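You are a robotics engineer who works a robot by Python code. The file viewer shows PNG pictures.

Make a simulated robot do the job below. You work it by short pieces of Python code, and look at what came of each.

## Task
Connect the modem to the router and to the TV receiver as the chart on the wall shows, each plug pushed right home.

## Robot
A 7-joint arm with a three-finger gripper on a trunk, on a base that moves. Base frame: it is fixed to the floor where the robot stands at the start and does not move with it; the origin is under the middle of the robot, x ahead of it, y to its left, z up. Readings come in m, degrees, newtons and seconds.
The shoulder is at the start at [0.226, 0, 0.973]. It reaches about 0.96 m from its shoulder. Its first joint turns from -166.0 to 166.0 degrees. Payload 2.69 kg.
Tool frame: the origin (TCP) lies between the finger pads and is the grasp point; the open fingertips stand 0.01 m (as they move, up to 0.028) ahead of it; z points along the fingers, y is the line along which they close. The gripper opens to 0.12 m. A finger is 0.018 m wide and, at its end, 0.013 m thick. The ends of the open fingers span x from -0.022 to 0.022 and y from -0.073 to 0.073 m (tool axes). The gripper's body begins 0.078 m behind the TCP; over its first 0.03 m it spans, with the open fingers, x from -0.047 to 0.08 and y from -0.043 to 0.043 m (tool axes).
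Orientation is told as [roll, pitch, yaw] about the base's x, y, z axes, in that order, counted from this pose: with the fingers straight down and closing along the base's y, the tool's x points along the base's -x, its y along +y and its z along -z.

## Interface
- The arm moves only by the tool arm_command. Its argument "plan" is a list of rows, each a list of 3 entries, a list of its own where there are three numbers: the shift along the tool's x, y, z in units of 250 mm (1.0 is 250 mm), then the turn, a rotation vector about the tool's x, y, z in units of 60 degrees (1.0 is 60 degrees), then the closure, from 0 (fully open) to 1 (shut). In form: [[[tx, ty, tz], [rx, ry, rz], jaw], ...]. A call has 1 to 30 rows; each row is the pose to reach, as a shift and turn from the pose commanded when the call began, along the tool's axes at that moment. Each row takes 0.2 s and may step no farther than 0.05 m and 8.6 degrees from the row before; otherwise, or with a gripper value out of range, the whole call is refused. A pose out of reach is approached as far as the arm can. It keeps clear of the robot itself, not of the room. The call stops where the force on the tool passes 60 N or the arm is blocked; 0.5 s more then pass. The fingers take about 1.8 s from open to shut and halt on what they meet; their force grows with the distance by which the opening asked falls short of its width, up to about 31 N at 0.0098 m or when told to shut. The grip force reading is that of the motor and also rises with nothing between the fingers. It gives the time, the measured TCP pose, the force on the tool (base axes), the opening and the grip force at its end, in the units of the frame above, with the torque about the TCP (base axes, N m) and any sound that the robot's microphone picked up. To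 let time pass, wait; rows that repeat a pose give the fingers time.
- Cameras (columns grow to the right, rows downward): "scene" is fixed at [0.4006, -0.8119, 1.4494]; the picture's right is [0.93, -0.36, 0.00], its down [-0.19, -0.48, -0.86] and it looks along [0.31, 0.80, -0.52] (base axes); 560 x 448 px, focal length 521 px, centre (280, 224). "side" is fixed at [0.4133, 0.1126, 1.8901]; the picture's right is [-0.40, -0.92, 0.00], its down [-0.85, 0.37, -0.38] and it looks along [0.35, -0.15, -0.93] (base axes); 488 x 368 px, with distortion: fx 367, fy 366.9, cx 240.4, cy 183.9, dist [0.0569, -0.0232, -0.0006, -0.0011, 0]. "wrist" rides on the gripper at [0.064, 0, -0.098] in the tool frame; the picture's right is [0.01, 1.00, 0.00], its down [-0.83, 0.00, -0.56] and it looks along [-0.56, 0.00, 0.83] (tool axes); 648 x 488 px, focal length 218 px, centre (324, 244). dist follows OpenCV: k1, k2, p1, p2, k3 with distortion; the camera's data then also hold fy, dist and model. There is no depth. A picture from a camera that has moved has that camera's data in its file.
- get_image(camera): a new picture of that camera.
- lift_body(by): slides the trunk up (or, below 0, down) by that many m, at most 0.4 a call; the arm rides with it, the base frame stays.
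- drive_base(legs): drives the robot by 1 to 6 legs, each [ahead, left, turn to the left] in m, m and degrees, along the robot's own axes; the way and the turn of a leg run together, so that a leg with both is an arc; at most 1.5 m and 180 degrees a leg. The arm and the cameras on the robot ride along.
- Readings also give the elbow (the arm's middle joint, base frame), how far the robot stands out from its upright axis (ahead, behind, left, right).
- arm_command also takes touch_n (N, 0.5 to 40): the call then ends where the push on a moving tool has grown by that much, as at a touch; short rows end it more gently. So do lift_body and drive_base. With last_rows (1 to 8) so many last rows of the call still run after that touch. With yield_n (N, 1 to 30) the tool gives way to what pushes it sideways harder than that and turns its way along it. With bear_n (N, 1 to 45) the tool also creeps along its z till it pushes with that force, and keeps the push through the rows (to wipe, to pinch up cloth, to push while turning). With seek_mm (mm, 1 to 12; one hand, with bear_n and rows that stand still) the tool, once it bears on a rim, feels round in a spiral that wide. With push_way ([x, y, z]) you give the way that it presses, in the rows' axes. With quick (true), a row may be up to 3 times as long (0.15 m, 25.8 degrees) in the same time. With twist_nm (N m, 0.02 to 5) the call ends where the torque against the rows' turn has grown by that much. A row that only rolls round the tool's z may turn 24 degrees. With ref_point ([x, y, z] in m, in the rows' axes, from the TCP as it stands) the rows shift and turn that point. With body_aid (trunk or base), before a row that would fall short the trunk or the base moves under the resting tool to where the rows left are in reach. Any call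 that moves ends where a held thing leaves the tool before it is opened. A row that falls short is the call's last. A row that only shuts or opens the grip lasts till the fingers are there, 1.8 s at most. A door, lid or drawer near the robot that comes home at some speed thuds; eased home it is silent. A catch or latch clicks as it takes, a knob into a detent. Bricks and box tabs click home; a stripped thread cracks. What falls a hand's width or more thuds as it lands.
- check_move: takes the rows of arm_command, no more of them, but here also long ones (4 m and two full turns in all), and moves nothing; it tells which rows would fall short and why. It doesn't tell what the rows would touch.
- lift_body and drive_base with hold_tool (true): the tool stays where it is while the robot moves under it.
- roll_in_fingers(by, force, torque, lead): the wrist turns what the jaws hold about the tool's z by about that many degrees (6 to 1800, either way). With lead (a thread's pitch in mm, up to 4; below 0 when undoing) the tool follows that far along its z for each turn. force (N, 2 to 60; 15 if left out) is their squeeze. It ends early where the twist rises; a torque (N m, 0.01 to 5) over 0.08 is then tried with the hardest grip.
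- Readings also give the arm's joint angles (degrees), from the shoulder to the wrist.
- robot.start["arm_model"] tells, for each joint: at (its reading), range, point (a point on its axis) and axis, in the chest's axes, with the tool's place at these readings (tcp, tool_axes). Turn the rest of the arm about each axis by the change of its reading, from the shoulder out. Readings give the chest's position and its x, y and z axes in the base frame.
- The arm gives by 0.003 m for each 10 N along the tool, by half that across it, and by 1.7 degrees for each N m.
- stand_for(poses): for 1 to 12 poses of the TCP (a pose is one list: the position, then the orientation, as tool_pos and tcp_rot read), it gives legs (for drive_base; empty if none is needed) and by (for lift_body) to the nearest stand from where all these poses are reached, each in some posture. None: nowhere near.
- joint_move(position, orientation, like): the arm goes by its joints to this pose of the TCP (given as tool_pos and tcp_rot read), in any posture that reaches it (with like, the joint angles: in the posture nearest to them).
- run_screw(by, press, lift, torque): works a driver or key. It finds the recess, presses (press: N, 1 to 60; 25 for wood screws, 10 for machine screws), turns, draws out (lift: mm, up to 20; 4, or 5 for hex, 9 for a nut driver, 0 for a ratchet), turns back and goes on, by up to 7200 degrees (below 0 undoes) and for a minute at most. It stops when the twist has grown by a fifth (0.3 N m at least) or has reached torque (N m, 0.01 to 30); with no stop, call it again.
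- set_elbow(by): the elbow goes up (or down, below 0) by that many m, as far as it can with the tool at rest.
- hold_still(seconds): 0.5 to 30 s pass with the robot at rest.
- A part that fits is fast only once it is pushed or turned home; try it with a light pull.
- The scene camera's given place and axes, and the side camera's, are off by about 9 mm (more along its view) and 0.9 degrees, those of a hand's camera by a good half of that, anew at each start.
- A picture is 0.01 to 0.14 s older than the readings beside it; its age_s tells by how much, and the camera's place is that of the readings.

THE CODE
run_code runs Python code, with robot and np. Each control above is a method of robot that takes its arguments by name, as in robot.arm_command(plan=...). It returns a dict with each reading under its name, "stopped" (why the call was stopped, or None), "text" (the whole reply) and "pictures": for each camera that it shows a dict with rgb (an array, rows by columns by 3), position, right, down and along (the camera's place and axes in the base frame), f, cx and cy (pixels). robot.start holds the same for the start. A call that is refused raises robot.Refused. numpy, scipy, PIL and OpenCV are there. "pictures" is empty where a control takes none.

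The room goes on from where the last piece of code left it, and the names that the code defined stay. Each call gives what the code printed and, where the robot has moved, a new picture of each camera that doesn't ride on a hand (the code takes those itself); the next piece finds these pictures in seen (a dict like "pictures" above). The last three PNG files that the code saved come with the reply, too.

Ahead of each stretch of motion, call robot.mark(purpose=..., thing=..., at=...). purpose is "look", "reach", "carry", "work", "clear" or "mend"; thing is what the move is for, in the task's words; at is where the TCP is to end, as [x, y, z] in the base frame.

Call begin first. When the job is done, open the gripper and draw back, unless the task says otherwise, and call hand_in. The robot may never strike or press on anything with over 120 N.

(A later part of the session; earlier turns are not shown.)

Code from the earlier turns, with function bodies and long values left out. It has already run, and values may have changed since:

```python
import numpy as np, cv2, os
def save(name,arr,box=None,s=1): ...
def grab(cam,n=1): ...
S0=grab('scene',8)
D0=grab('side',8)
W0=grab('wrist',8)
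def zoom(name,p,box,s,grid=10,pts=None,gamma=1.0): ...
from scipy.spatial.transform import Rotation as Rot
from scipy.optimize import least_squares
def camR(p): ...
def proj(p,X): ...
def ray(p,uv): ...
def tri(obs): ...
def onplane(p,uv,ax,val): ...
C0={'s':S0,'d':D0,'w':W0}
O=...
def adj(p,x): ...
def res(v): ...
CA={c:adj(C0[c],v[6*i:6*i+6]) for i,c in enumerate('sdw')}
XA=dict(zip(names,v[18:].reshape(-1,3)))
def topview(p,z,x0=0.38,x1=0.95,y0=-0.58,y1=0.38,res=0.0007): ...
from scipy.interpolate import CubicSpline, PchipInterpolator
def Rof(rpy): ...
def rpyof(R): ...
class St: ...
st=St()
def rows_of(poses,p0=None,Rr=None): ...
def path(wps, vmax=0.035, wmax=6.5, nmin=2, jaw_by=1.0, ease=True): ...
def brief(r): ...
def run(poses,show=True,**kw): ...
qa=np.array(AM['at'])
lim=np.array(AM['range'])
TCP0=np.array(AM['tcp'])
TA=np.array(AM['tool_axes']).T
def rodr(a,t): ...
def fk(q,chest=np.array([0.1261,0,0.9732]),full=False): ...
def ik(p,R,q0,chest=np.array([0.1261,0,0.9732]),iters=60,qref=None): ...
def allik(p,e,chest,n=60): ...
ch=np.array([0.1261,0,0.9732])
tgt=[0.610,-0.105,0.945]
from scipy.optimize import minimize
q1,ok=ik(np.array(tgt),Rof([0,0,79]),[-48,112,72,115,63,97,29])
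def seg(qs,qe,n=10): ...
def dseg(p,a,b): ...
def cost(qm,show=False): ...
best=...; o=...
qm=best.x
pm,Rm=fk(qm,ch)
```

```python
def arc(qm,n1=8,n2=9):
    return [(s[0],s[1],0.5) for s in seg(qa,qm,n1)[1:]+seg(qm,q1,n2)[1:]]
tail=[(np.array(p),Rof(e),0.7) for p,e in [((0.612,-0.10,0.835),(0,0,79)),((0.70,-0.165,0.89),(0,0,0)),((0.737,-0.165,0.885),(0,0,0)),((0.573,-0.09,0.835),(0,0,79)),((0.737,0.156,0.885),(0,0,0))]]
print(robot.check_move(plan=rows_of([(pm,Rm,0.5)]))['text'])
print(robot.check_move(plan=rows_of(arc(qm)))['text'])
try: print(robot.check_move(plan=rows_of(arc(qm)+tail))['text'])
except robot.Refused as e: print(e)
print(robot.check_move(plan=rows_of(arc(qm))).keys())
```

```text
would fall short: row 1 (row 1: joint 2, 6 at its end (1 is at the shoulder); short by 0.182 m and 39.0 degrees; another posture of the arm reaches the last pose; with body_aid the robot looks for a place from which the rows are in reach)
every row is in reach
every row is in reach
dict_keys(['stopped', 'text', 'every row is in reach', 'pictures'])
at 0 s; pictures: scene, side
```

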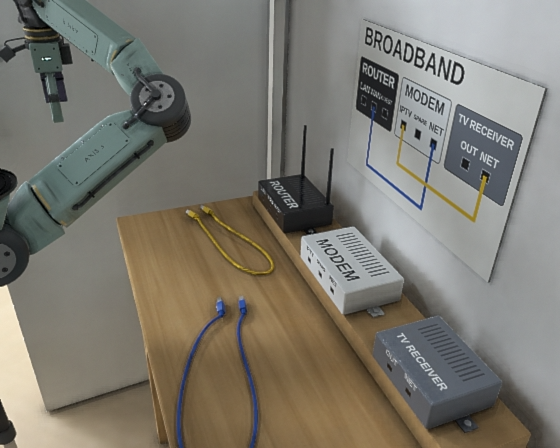

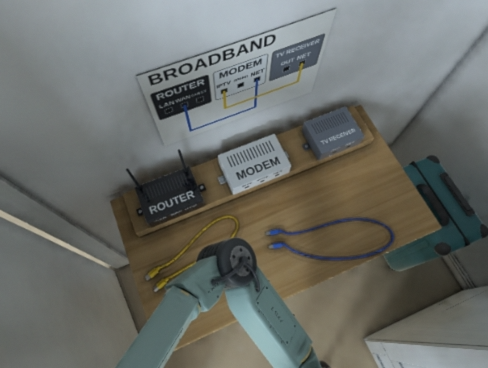

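```python
cs=PchipInterpolator([0,0.45,1],np.array([qa,qm,q1]))
cs2=CubicSpline([0,0.45,1],np.array([qa,qm,q1]),bc_type='natural')
def qq(s):
    q=cs2(s); q[5]=min(q[5],cs(s)[5]); return q
ss=np.linspace(0,1,200); F=[fk(qq(s),ch) for s in ss]
dd=np.r_[0,np.cumsum([max(np.linalg.norm(F[i+1][0]-F[i][0])/0.05,Rot.from_matrix(F[i][1].T@F[i+1][1]).magnitude()*57.3/8.6) for i in range(199)])]
n=30; w=np.ones(n); w[0]=w[-1]=0.35; w[1]=w[-2]=0.75
print(dd[-1],dd[-1]/w.sum())
sv=np.interp(np.cumsum(w)/w.sum()*dd[-1],dd,ss)
ps=[(fk(qq(s),ch)[0],fk(qq(s),ch)[1],min(0.74,0.74*(i+1)/24)) for i,s in enumerate(sv)]
ps[-1]=(np.array(tgt),Rof([0,0,79]),0.74)
for p,R,j in ps[::3]: print(np.round(p,3),np.round(rpyof(R)),round(dseg(p,np.array([0.226,0,0.85]),np.array([0.226,0,1.12])),2))
c=robot.check_move(plan=rows_of(ps)); print(c['text'])
c2=robot.check_move(plan=rows_of(ps[1::2]+tail)); print(c2['text'])
if 'every' in c['text'] and 'every' in c2['text']:
    robot.mark(purpose='reach',thing='blue cable, first plug',at=[0.612,-0.10,0.84])
    r=run(ps)
    W1=grab('wrist',6); W1['r']=r
    print({a:b for a,b in W1.items() if a not in('rgb','r')})
    save('a.png',W1['rgb'],s=2)
```

```text
21.0831270690731 0.7476286194706773
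[0.351 0.344 1.082] [1. 2. 0.] 0.37
[0.31  0.321 1.132] [ 3. 20.  2.] 0.33
[0.293 0.272 1.193] [ 4. 38.  6.] 0.29
[0.313 0.195 1.248] [ 6. 56. 16.] 0.25
[0.363 0.099 1.275] [15. 66. 37.] 0.23
[0.416 0.002 1.262] [27. 65. 61.] 0.24
[ 0.466 -0.085  1.213] [27. 56. 74.] 0.27
[ 0.513 -0.143  1.134] [18. 41. 77.] 0.32
[ 0.557 -0.156  1.049] [ 9. 25. 79.] 0.37
[ 0.597 -0.126  0.97 ] [ 2.  7. 79.] 0.39
every row is in reach
every row is in reach
clock: 6.5
tool_pos: [0.6104, -0.1031, 0.9453]
tcp_rot: [0.2, 0.1, 79.0]
ft_force: [-0.4, 0.9, 1.1]
moment: [0.02, 0.04, 0.03]
grip_width: 0.0308
grip_force: 0.1
joint angles: [-46.3, 107.1, 67.8, 114.3, 64.5, 102.0, 26.7]
elbow: [0.4834, 0.2229, 1.0898]
joints allow a turn about the tool's z of: [150.0, -200.0]
trunk travel left (down, up): [-0.55, 0.063]
robot x, y, heading: [-0.004, 0.0006, 0.1]
stands out: [0.656, 0.306, 0.306, 0.306]
chest position: [0.1261, -0.0002, 0.9729]
chest axes: [[1.0, 0.0, 0.0], [0.0, 1.0, 0.0], [0.0, 0.0, 1.0]]
cmd [ 0.61  -0.105  0.945] [ 0.  0. 79.]
{'position': array([ 0.5987, -0.1677,  1.0435]), 'right': array([-0.9827,  0.1852,  0.0028]), 'down': array([0.1557, 0.8173, 0.5548]), 'along': array([ 0.1004,  0.5457, -0.832 ]), 'f': 217.5, 'cx': 324.0, 'cy': 244.0, 'age_s': 0.045}
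at 6 s; pictures: scene, side, a.png
```

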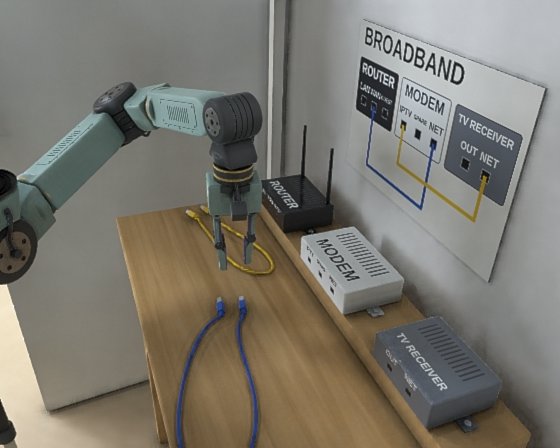

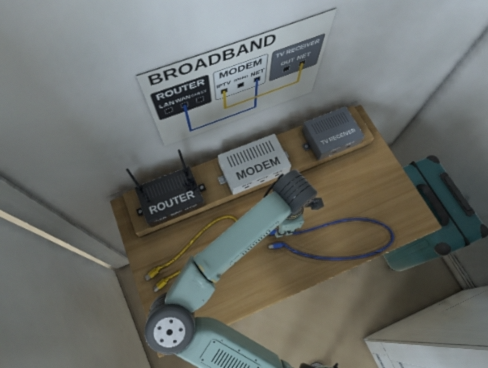

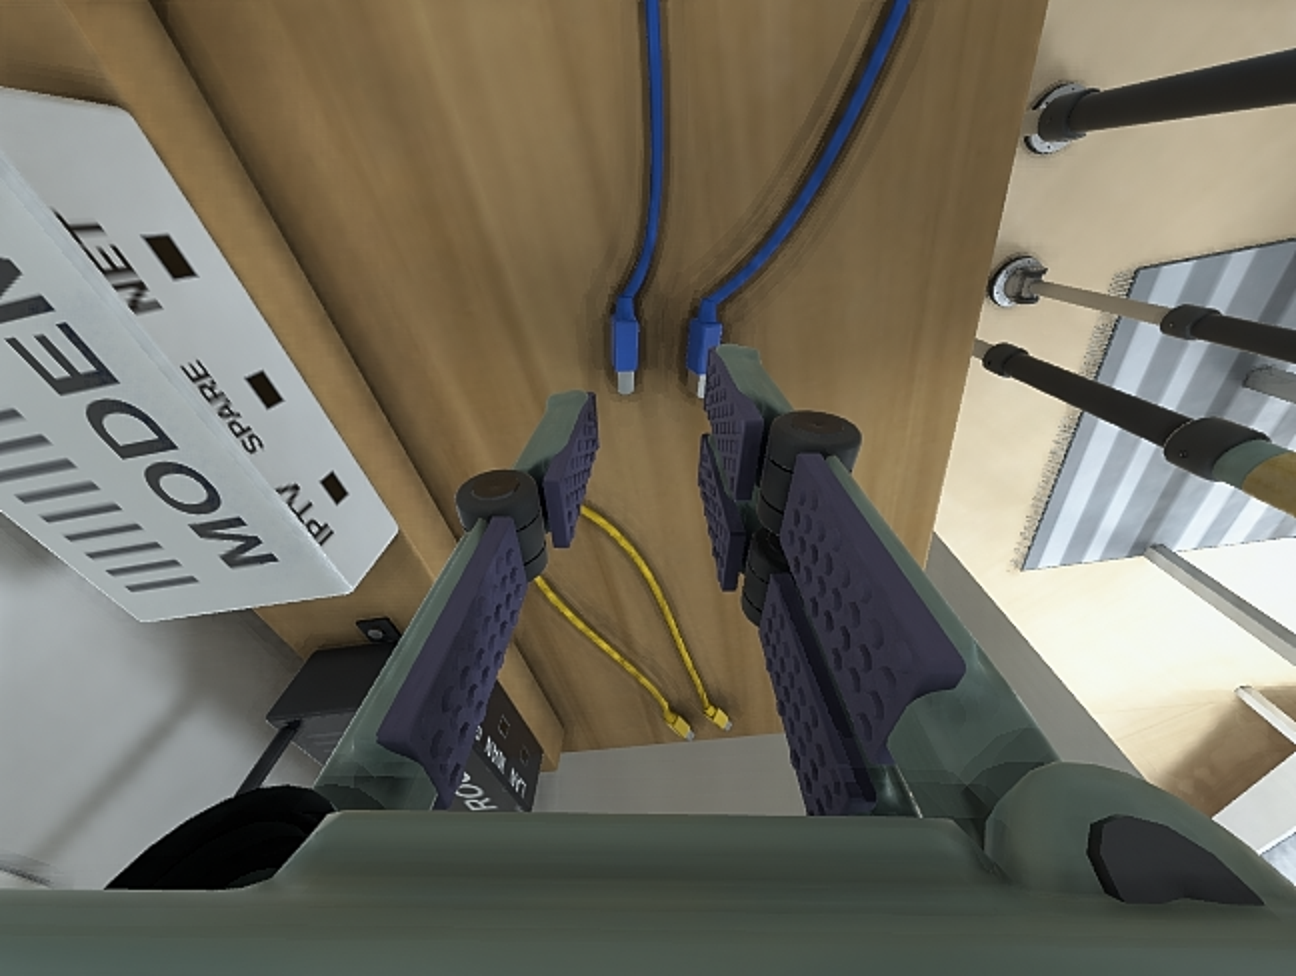

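```python
S1=grab('scene',6); D1=grab('side',6)
zoom('a.png',W1,(265,125,395,235),10)
zoom('b.png',W1,(20,40,220,320),5)
zoom('c.png',S1,(190,160,280,330),7)
```

```text
at 6 s; pictures: a.png, b.png, c.png
```

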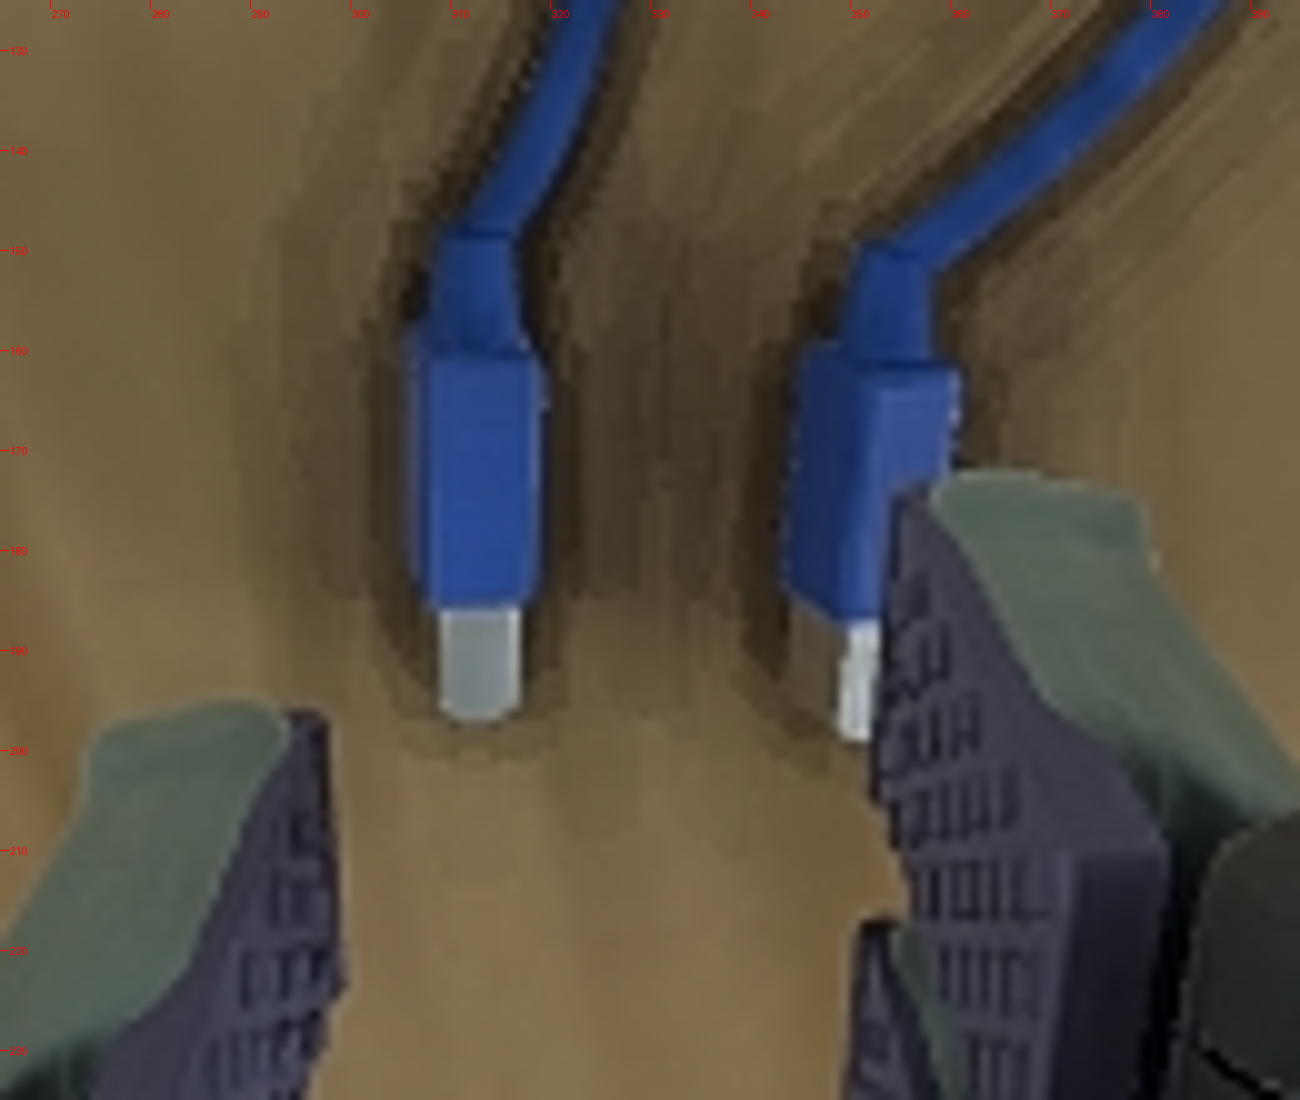

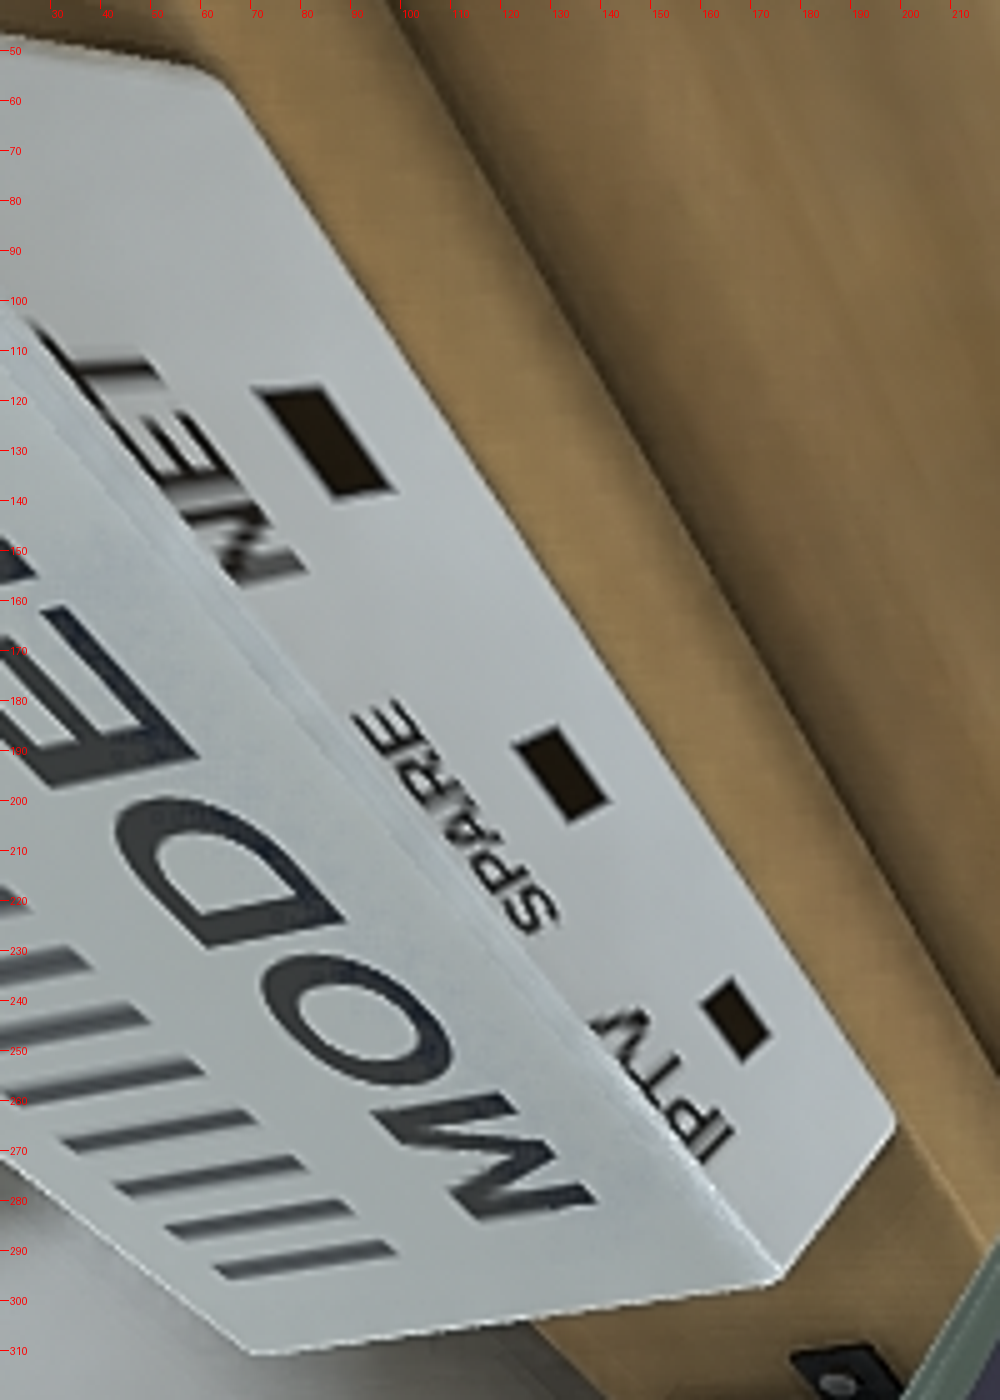

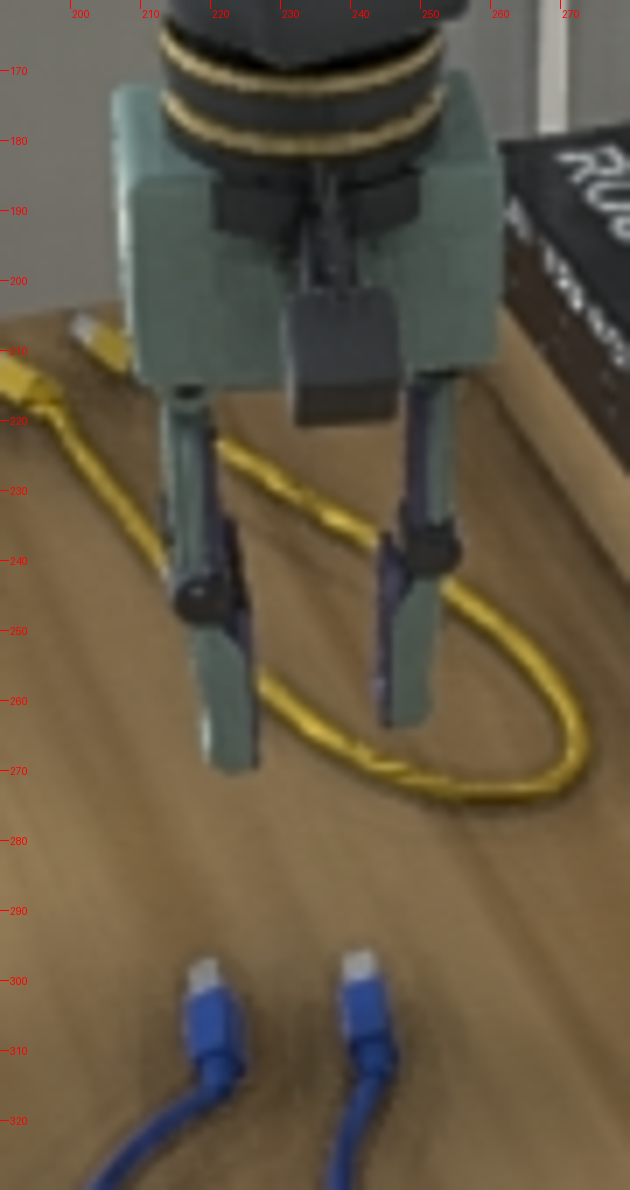

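```python
zoom('a.png',W1,(120,290,380,410),6)
zoom('b.png',W1,(300,140,326,204),20,grid=5)
zoom('c.png',W1,(64,108,184,262),8)
```

```text
at 6 s; pictures: a.png, b.png, c.png
```

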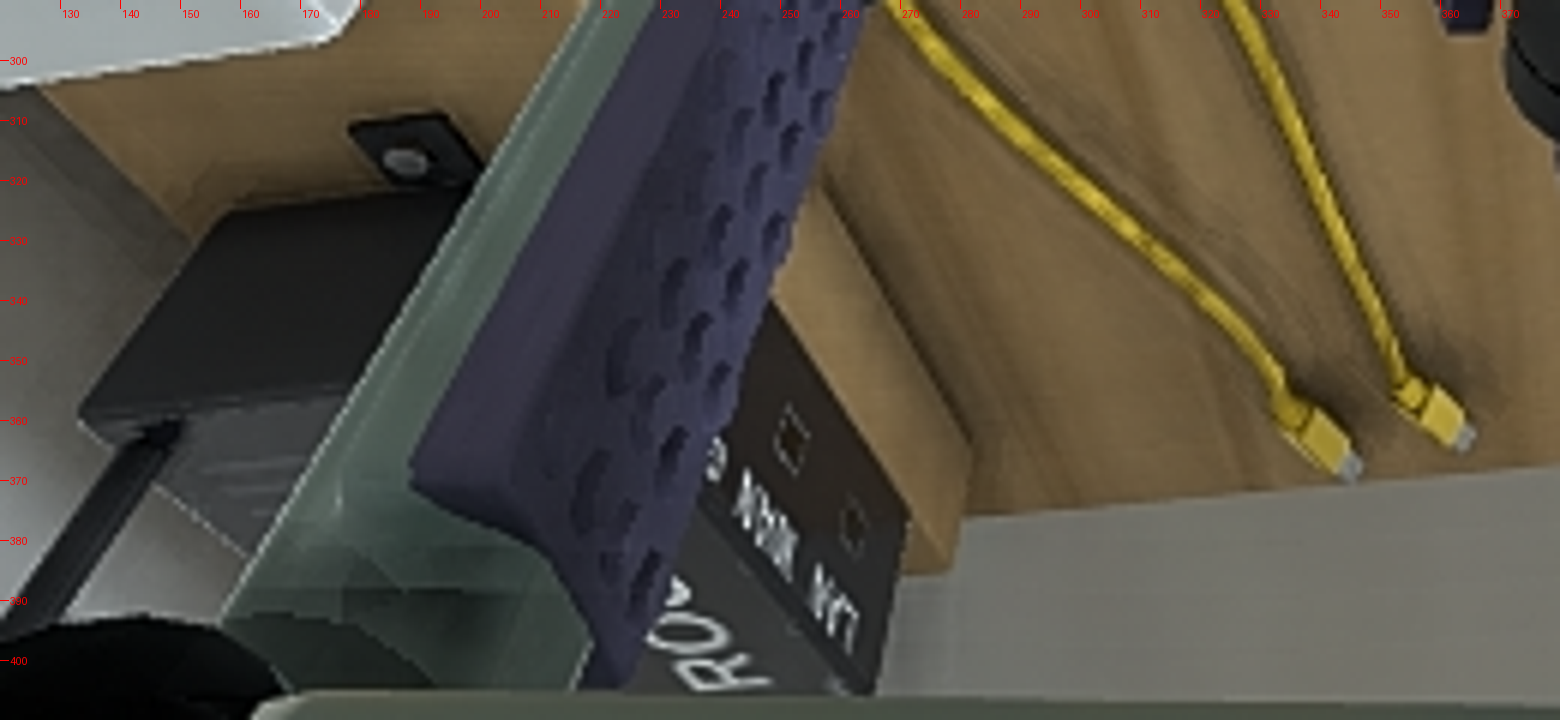

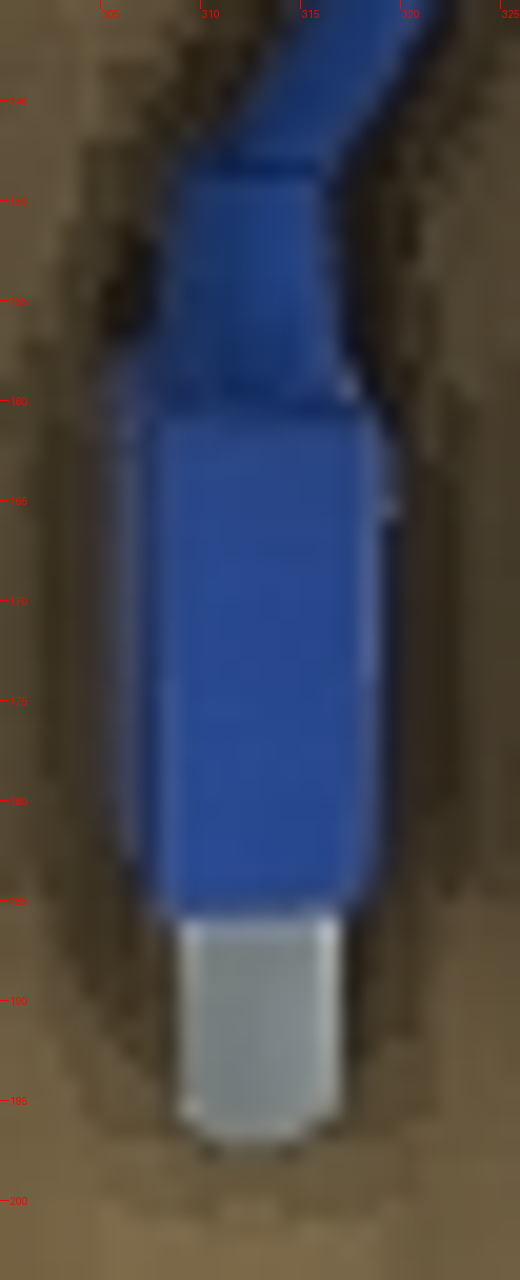

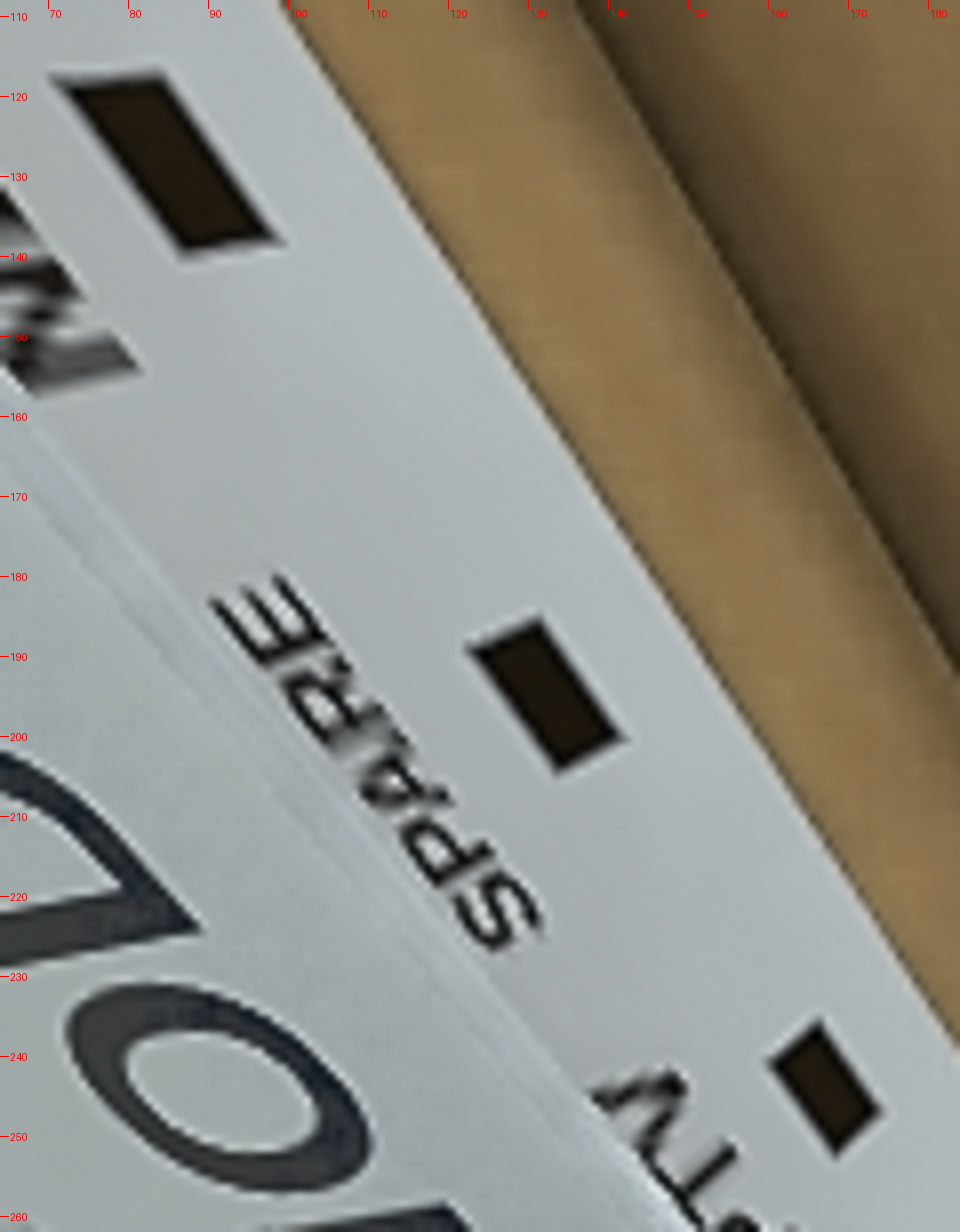

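```python
WV={'w':W0,'w1':W1}
for k,uv in dict(yB_tip=(345.8,369.2),yB_c=(340,363.3),yA_tip=(365,363.8),yA_c=(360,359.3),bB_tip=(312.8,196.0),bB_c=(312.7,171.5),bA_c=(352,173),r_sR=(187.5,316.7),m_fl=(175.5,295.5),m_bl=(70.5,310.5)).items(): O[k]['w1']=uv
O['WAN']=dict(w=(240.3,336.5),w1=(251.8,363)); O['LAN']=dict(w=(259.5,336.8),w1=(262,377.8))
PC={ # corners: (-y,top),(-y,bottom),(+y,bottom),(+y,top)
 ('MNET','w1'):[(70.5,117.5),(84.25,117.1),(99.4,138.4),(87,140)],
 ('SPARE','w1'):[(122.25,189.1),(131.5,185),(142.25,200.5),(133.5,204.75)],
 ('IPTV','w1'):[(160,240.9),(166.5,235.5),(174.4,246.9),(168.4,252.75)]}
sg=np.array([[0,-1,1],[0,-1,-1],[0,1,-1],[0,1,1]])/2
def ba(verbose=True):
    global CA,XA,vW,pw,vS,vD
    names=list(O); wk=list(WV)
    X0=np.array([XA[k] if k in XA else tri([({**C0,**WV}[c],uv) for c,uv in O[k].items()])[0] for k in names])
    def cams(v):
        cs={'s':adj(S0,v[:6]),'d':adj(D0,v[6:12])}
        for i,k in enumerate(wk): cs[k]=adj(adj(WV[k],v[12:18]),v[20+6*i:26+6*i])
        return cs
    n0=20+6*len(wk)
    def res(v):
        cs=cams(v); X=dict(zip(names,v[n0:].reshape(-1,3))); r=[]
        for k in names:
            for c,uv in O[k].items(): r+=list((proj(cs[c],X[k])[0]-uv)/(1.2 if ('tip' in k or '_c' in k or k[:2] in('m_','t_','ta','sh') or k[:3]=='r_f') else 0.5))
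        for (k,c),uv in PC.items(): r+=list(((proj(cs[c],X[k]+sg*[0,v[18],v[19]])-uv)/0.4).ravel())
        for i,s in enumerate([1,1,0.55]):
            r+=list(v[6*i:6*i+3]/(np.array([.005,.005,.008])*s))+list(v[6*i+3:6*i+6]/(np.radians(.6)*s))
        for i in range(len(wk)): r+=list(v[20+6*i:23+6*i]/0.0006)+list(v[23+6*i:26+6*i]/np.radians(0.1))
        def same(ks,ax,sg):
            a=np.array([X[k][ax] for k in ks]); return list((a-a.mean())/sg)
        prt=['IPTV','SPARE','MNET','OUT','TNET','WAN','LAN']
        r+=same(['yA_c','yB_c','bA_c','bB_c'],2,.002)+same(prt,2,.0005)+same(prt,0,.0007)
        r+=same(['m_bl','m_fr','m_fl','t_bl','t_br','t_fr','t_fl','r_fr','r_fl'],2,.0015)
        r+=same(['ch_tl','ch_tr'],2,.001)+same(['ch_tl','ch_tr','ch_y1','ch_y2','ch_b1','ch_b2'],0,.002)
        r+=same(['r_sR','r_sL'],2,.001)
        return np.array(r)
    v0=np.r_[np.zeros(18),0.014,0.01,np.zeros(6*len(wk)),X0.ravel()]
    sol=least_squares(res,v0,loss='soft_l1',x_scale=0.001,max_nfev=40); v=sol.x
    CA=cams(v); XA=dict(zip(names,v[n0:].reshape(-1,3))); vW=v[12:18]; pw=v[18:20]; vS=v[:6]; vD=v[6:12]
    np.set_printoptions(suppress=True,linewidth=160)
    print(np.round(np.r_[v[:18],v[20:n0]].reshape(-1,6)*[1e3,1e3,1e3,57.3,57.3,57.3],2), sol.cost,'port',pw)
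    for k in names:
        if verbose or k in ['IPTV','MNET','TNET','WAN']: print(k,np.round(XA[k],4),[np.round(proj(CA[c],XA[k])[0]-uv,1).tolist() for c,uv in O[k].items()])
    for (k,c),uv in PC.items(): print(k,c,np.round(proj(CA[c],XA[k]+sg*[0,*pw])-uv,1).tolist())
ba()
```

```text
[[  1.64   1.58 -12.86   0.17  -0.94   1.17]
 [  5.76   0.32   0.7    0.4   -0.07   0.29]
 [  0.14   6.13   9.89  -0.05   0.12  -0.06]
 [ -0.02   0.01   0.03   0.01   0.01   0.  ]
 [  0.03   0.11   0.05  -0.01   0.    -0.01]] 18.805900390179694 port [0.01393745 0.01006441]
yA_tip [0.6026 0.2839 0.8131] [[0.0, -0.3], [-0.2, 0.1], [-0.3, -0.5], [-0.3, 0.1]]
yA_c [0.6108 0.2607 0.8151] [[0.5, -0.6], [0.3, 0.8], [0.0, -0.6], [-0.5, -0.2]]
yB_tip [0.6426 0.296  0.8135] [[0.1, -0.6], [-0.1, 0.4], [-0.3, -0.5], [-0.4, -0.0]]
yB_c [0.6497 0.2707 0.8145] [[0.6, 0.0], [0.2, 0.4], [0.0, 0.0], [0.1, 0.2]]
bA_tip [ 0.5875 -0.064   0.814 ] [[0.0, -0.0], [0.0, 0.0]]
bA_c [ 0.5835 -0.09    0.8146] [[0.3, 0.4], [0.3, -0.7], [0.4, 0.3]]
bB_tip [ 0.6284 -0.0732  0.8129] [[-0.0, 0.1], [0.0, -0.3], [0.1, 0.1]]
bB_c [ 0.6228 -0.0991  0.8145] [[-0.1, 0.2], [0.9, -0.4], [0.0, 0.3]]
IPTV [ 0.7698 -0.0714  0.8643] [[-0.1, 0.0], [-0.0, -0.2]]
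SPARE [ 0.7698 -0.1217  0.8644] [[-0.1, 0.0], [-0.2, -0.0]]
MNET [ 0.7698 -0.1718  0.8643] [[-0.2, -0.3], [0.2, -0.1]]
OUT [ 0.7698 -0.3686  0.8645] [[0.1, 0.1], [-0.2, 0.3]]
TNET [ 0.7698 -0.4187  0.8644] [[0.1, 0.0], [-0.1, 0.5]]
m_bl [ 0.8893 -0.0284  0.8905] [[0.2, 0.6], [0.2, -0.0], [0.1, 0.3]]
m_fr [ 0.771  -0.2165  0.8903] [[-0.0, -0.1], [0.1, -0.0]]
m_fl [ 0.7721 -0.0278  0.8901] [[0.0, -0.0], [0.5, -0.0], [-0.0, 0.2]]
t_bl [ 0.8901 -0.3185  0.8904] [[0.3, -0.1], [0.1, 0.6]]
t_br [ 0.8895 -0.4653  0.8909] [[0.0, 0.4], [-0.9, 0.2]]
t_fr [ 0.7724 -0.4651  0.8906] [[0.2, 0.1], [-0.2, 0.5]]
t_fl [ 0.7726 -0.3188  0.8901] [[-0.2, -0.2], [0.3, -0.5]]
r_sR [0.8302 0.0516 0.8453] [[0.1, -0.0], [-0.0, -0.3], [0.2, -0.1]]
r_sL [0.8296 0.2465 0.8448] [[0.1, 0.1], [0.1, 0.2]]
r_fr [0.7719 0.067  0.8905] [[-0.1, 0.2], [0.1, 0.2]]
r_fl [0.7743 0.2372 0.8903] [[0.3, -1.1], [-0.2, -0.7]]
tab_fl [0.4367 0.3291 0.7956] [[-2.3, 0.8], [0.1, 1.4]]
ch_tl [0.9387 0.1079 1.2724] [[-0.0, 0.1], [0.0, 0.1]]
ch_tr [ 0.9387 -0.3526  1.2715] [[-0.2, -0.1], [0.2, -0.2]]
ch_y1 [ 0.937 -0.077  1.049] [[-0.0, 0.1], [-0.0, -0.1]]
ch_y2 [ 0.9362 -0.2954  1.0492] [[0.0, 0.0], [-0.1, -0.1]]
ch_b1 [0.9369 0.0269 1.0012] [[0.0, 0.0], [-0.1, -0.0]]
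ch_b2 [ 0.937  -0.1673  1.0012] [[0.2, -0.1], [-0.0, 0.2]]
sh_fl [0.773  0.2779 0.8396] [[0.2, -0.5], [-0.1, -0.5]]
WAN [0.7697 0.1489 0.8643] [[-0.1, 0.1], [0.0, 0.1]]
LAN [0.7698 0.1943 0.8645] [[0.1, -0.1], [0.0, -0.1]]
MNET w1 [[0.2, 0.4], [0.1, -0.2], [-0.3, -0.3], [-0.1, 0.2]]
SPARE w1 [[-0.1, -0.0], [-0.1, -0.1], [-0.1, -0.1], [0.3, 0.3]]
IPTV w1 [[-0.1, 0.0], [-0.1, -0.2], [0.1, 0.1], [0.1, 0.2]]
at 6 s; pictures: none, as the robot has not moved
```

```python
zoom('a.png',W1,(260,160,400,305),9,gamma=0.6)
zoom('b.png',W0,(420,175,570,340),8,gamma=0.7)
zoom('c.png',W0,(110,195,225,315),9,gamma=0.7)
```

```text
at 6 s; pictures: a.png, b.png, c.png
```

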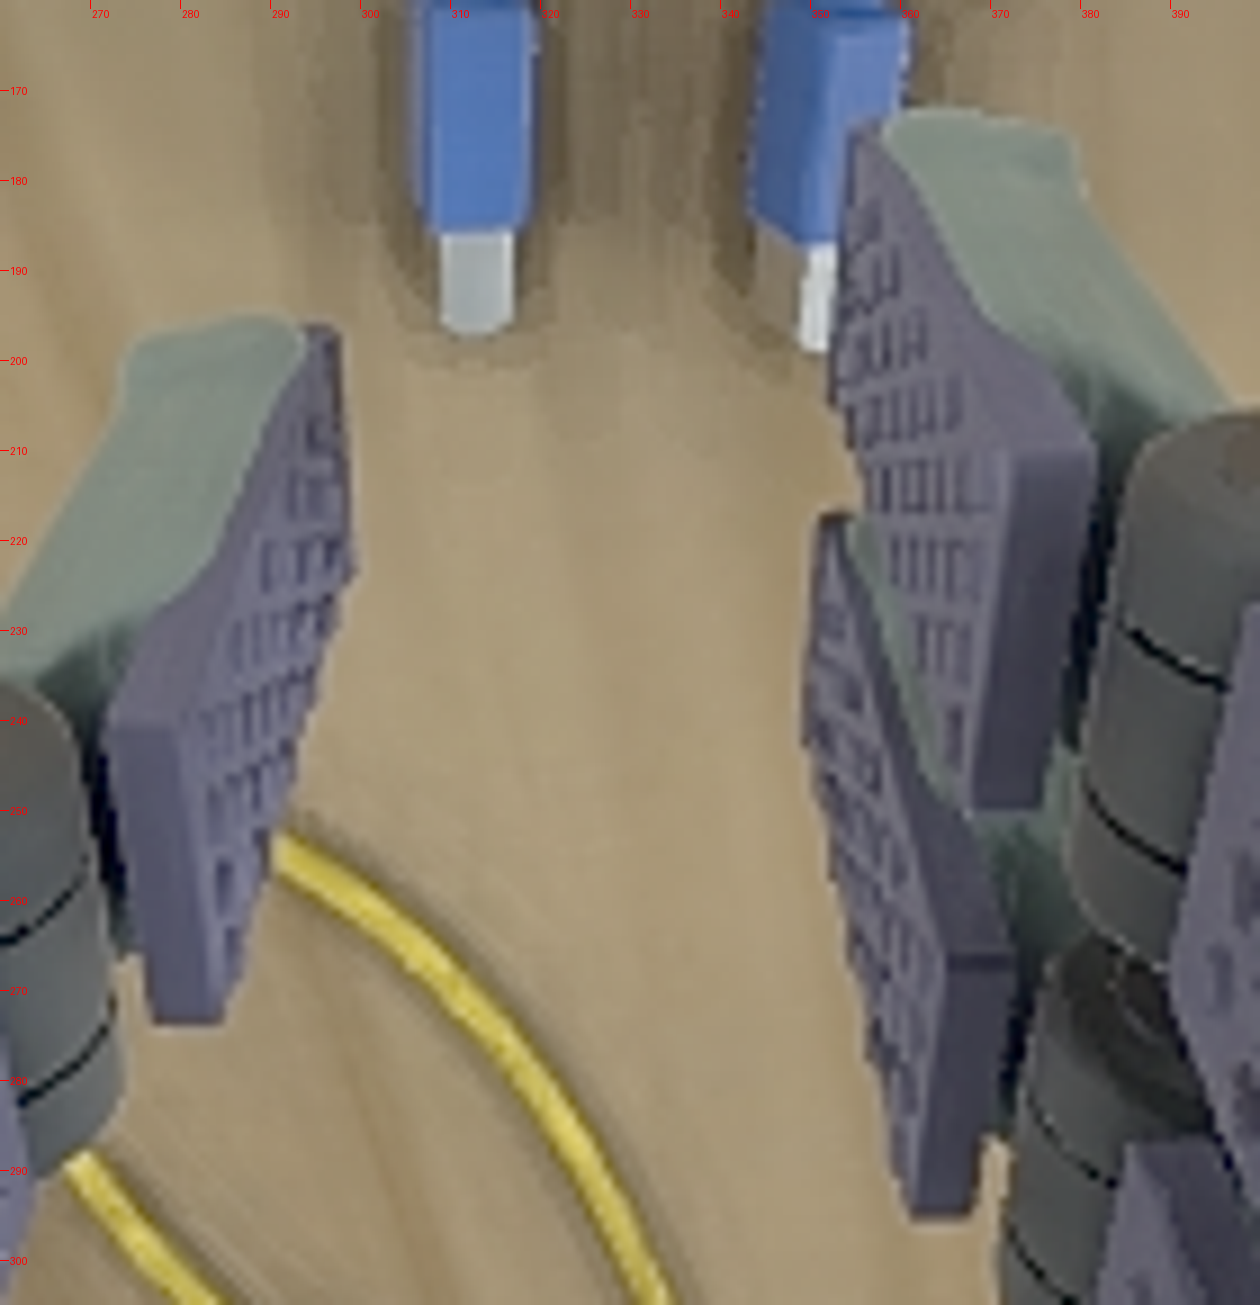

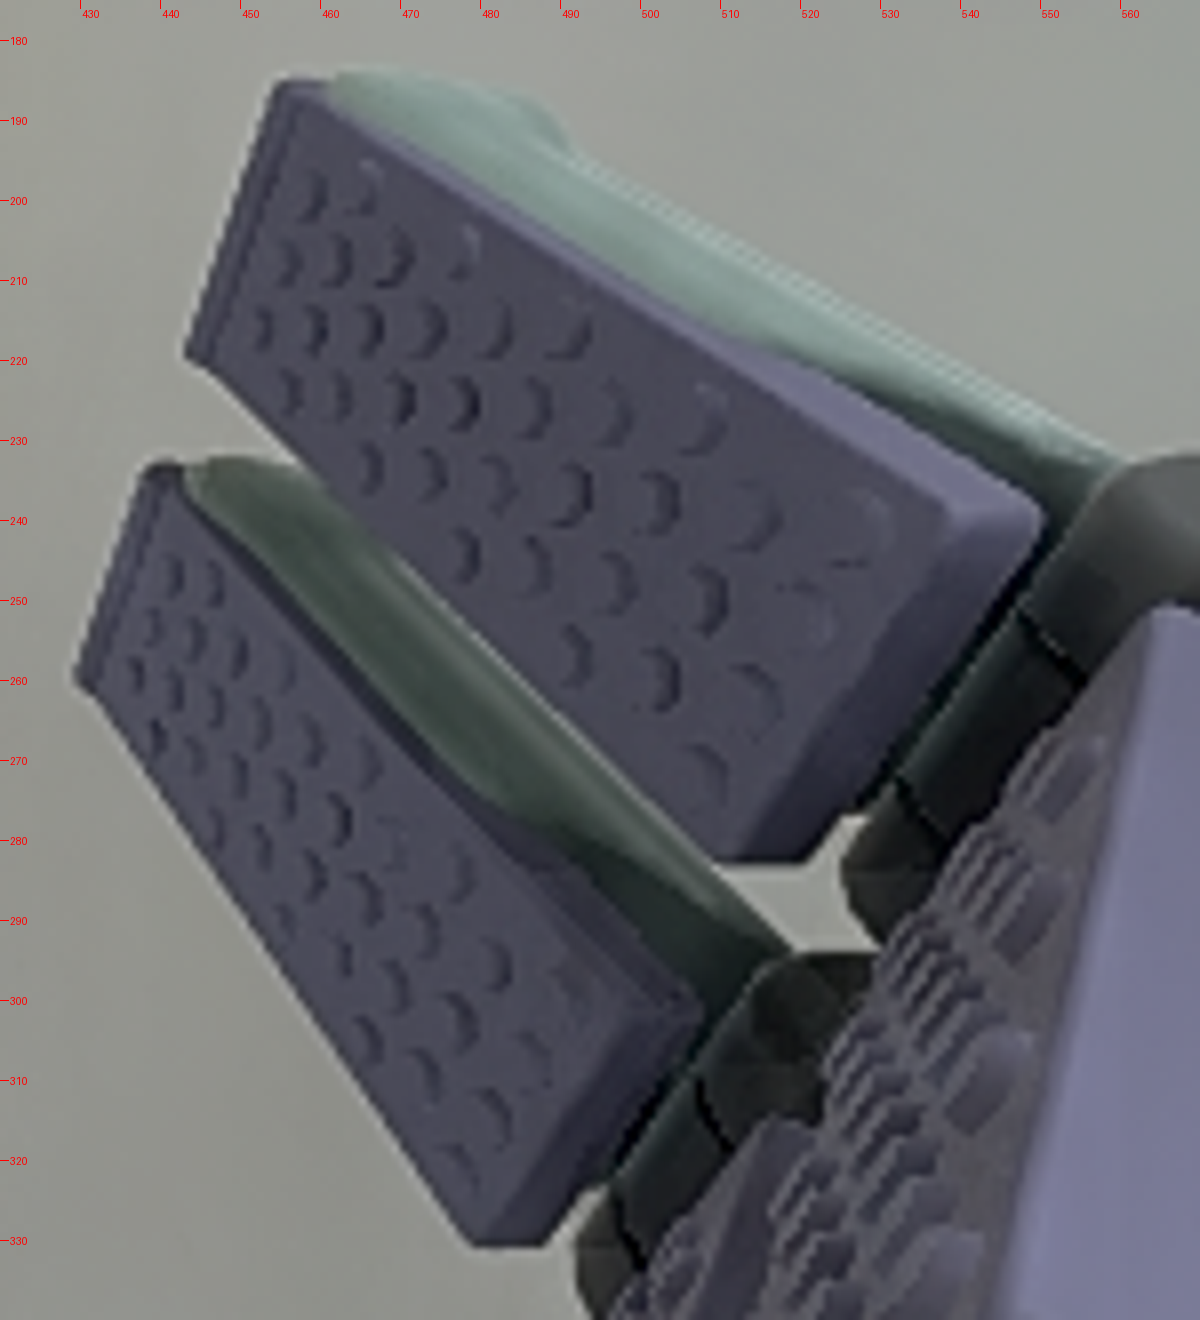

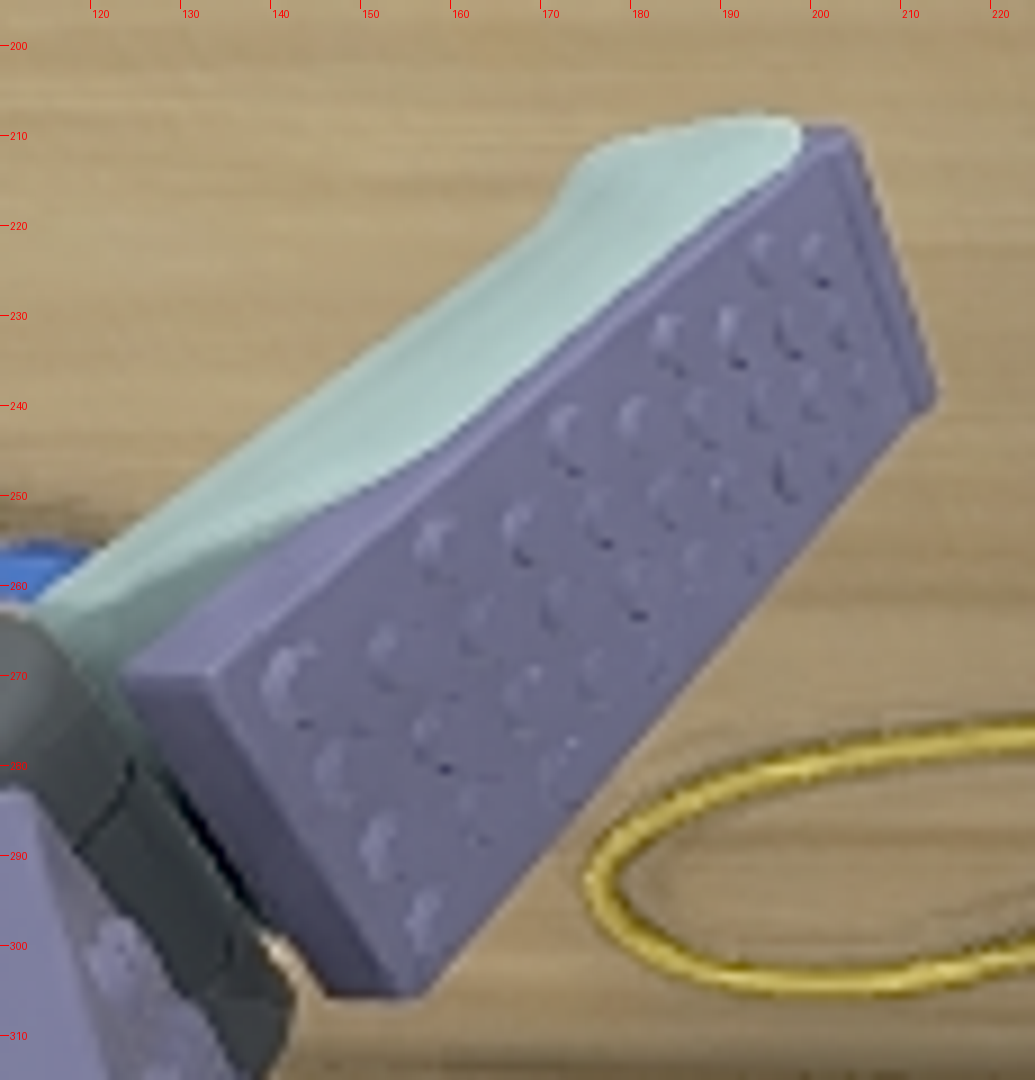

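```python
FO={0.0308:[(297.6,196.2),(299.4,223.3),(279.8,240.9),(284.4,273.8),(354.6,174.4),(352.1,205),(372.4,210.2),(367.8,250),(351.1,217.2),(349.1,242.4),(365,266.7),(361.3,295.4)],
0.12:[(204.7,209.4),(214.2,239.2),(133.9,270.3),(156.1,305.9),(454.5,185.3),(443,219.4),(538.8,238.8),(510.6,283),(438.4,233.1),(429.1,260.3),(498.8,301.9),(479.6,330.9)]}
def totool(p,pos,R):
    q=dict(p); q['position']=R.T@(np.array(p['position'])-pos)
    for k in('right','down','along'): q[k]=R.T@np.array(p[k])
    return q
WT=totool(W1,st.p,st.R); print(WT['position'],WT['right'],WT['down'],WT['along'])
WT0=totool(W0,TCP0+[0.1261,-0.0002,0.9732],TA); print(WT0['position'],WT0['right'],WT0['down'],WT0['along'])
def padpts(w,zt,L,a,b,dy=0):
    out=[]
    for xc,s in((0,-1),(b,1),(-b,1)):
        out+=[(xc+a,s*w/2,zt),(xc-a,s*w/2,zt),(xc+a,s*(w/2+dy),zt-L),(xc-a,s*(w/2+dy),zt-L)]
    return np.array(out)
def resf(v):
    c=adj(WT,v[:6]); r=[]
    r+=list(((proj(c,padpts(0.0308+v[12],v[6],v[8],v[9],v[10],v[11]))-FO[0.0308])/0.5).ravel())
    r+=list(((proj(c,padpts(0.12+v[12],v[7],v[8],v[9],v[10],v[13]))-FO[0.12])/0.5).ravel())
    r+=[(v[7]-0.01)/0.0005,v[12]/0.0005]+list(v[3:6]/np.radians(0.4))+list(v[:3]/0.01)
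    return r
s=least_squares(resf,np.r_[np.zeros(6),0.025,0.01,0.04,0.009,0.013,0,0,0],x_scale=0.001); vf=s.x
print(np.round(vf[:6]*[1e3,1e3,1e3,57.3,57.3,57.3],2),np.round(vf[6:]*1e3,2),s.cost); print(np.round(s.fun*0.5,1))
print(adj(WT,vf[:6])['position'])
```

```text
[ 0.06370417 -0.00087134 -0.0985    ] [ 0.00571065  0.99998286 -0.0028    ] [-0.83199286  0.00310884 -0.5548    ] [-0.55483118  0.0055691   0.832     ]
[ 0.06407888 -0.00088048 -0.0975495 ] [ 0.00400128  1.00000496 -0.00089616] [-0.83135848  0.00282306 -0.55566327] [-0.55566872  0.00297367  0.8314588 ]
[ 1.31  2.66 12.1  -0.19  0.75  0.23] [28.38  9.98 46.36  8.69 13.    1.75  0.51  1.51] 14.642896632162644
[ 0.1  0.5  0.1  0.4  0.3 -0.5  0.1  0.1 -0.3 -0.4 -0.1 -0.8  0.5  0.4 -0.3  0.2 -0.2  0.4 -0.  -0.6  0.2  0.1 -0.   0.1  0.1  0.4  0.2 -0.1 -0.5 -0.3  0.
  0.3  0.1  0.4  0.2 -0.2  0.2 -0.1 -0.3  0.2 -0.1  0.7  0.3 -0.6 -0.1 -0.8 -0.4  0.3 -0.   0.5 -0.2  0.9  0.3  0.1  0.1  0.6]
[ 0.05478356  0.00051218 -0.08990958]
at 6 s; pictures: none, as the robot has not moved
```

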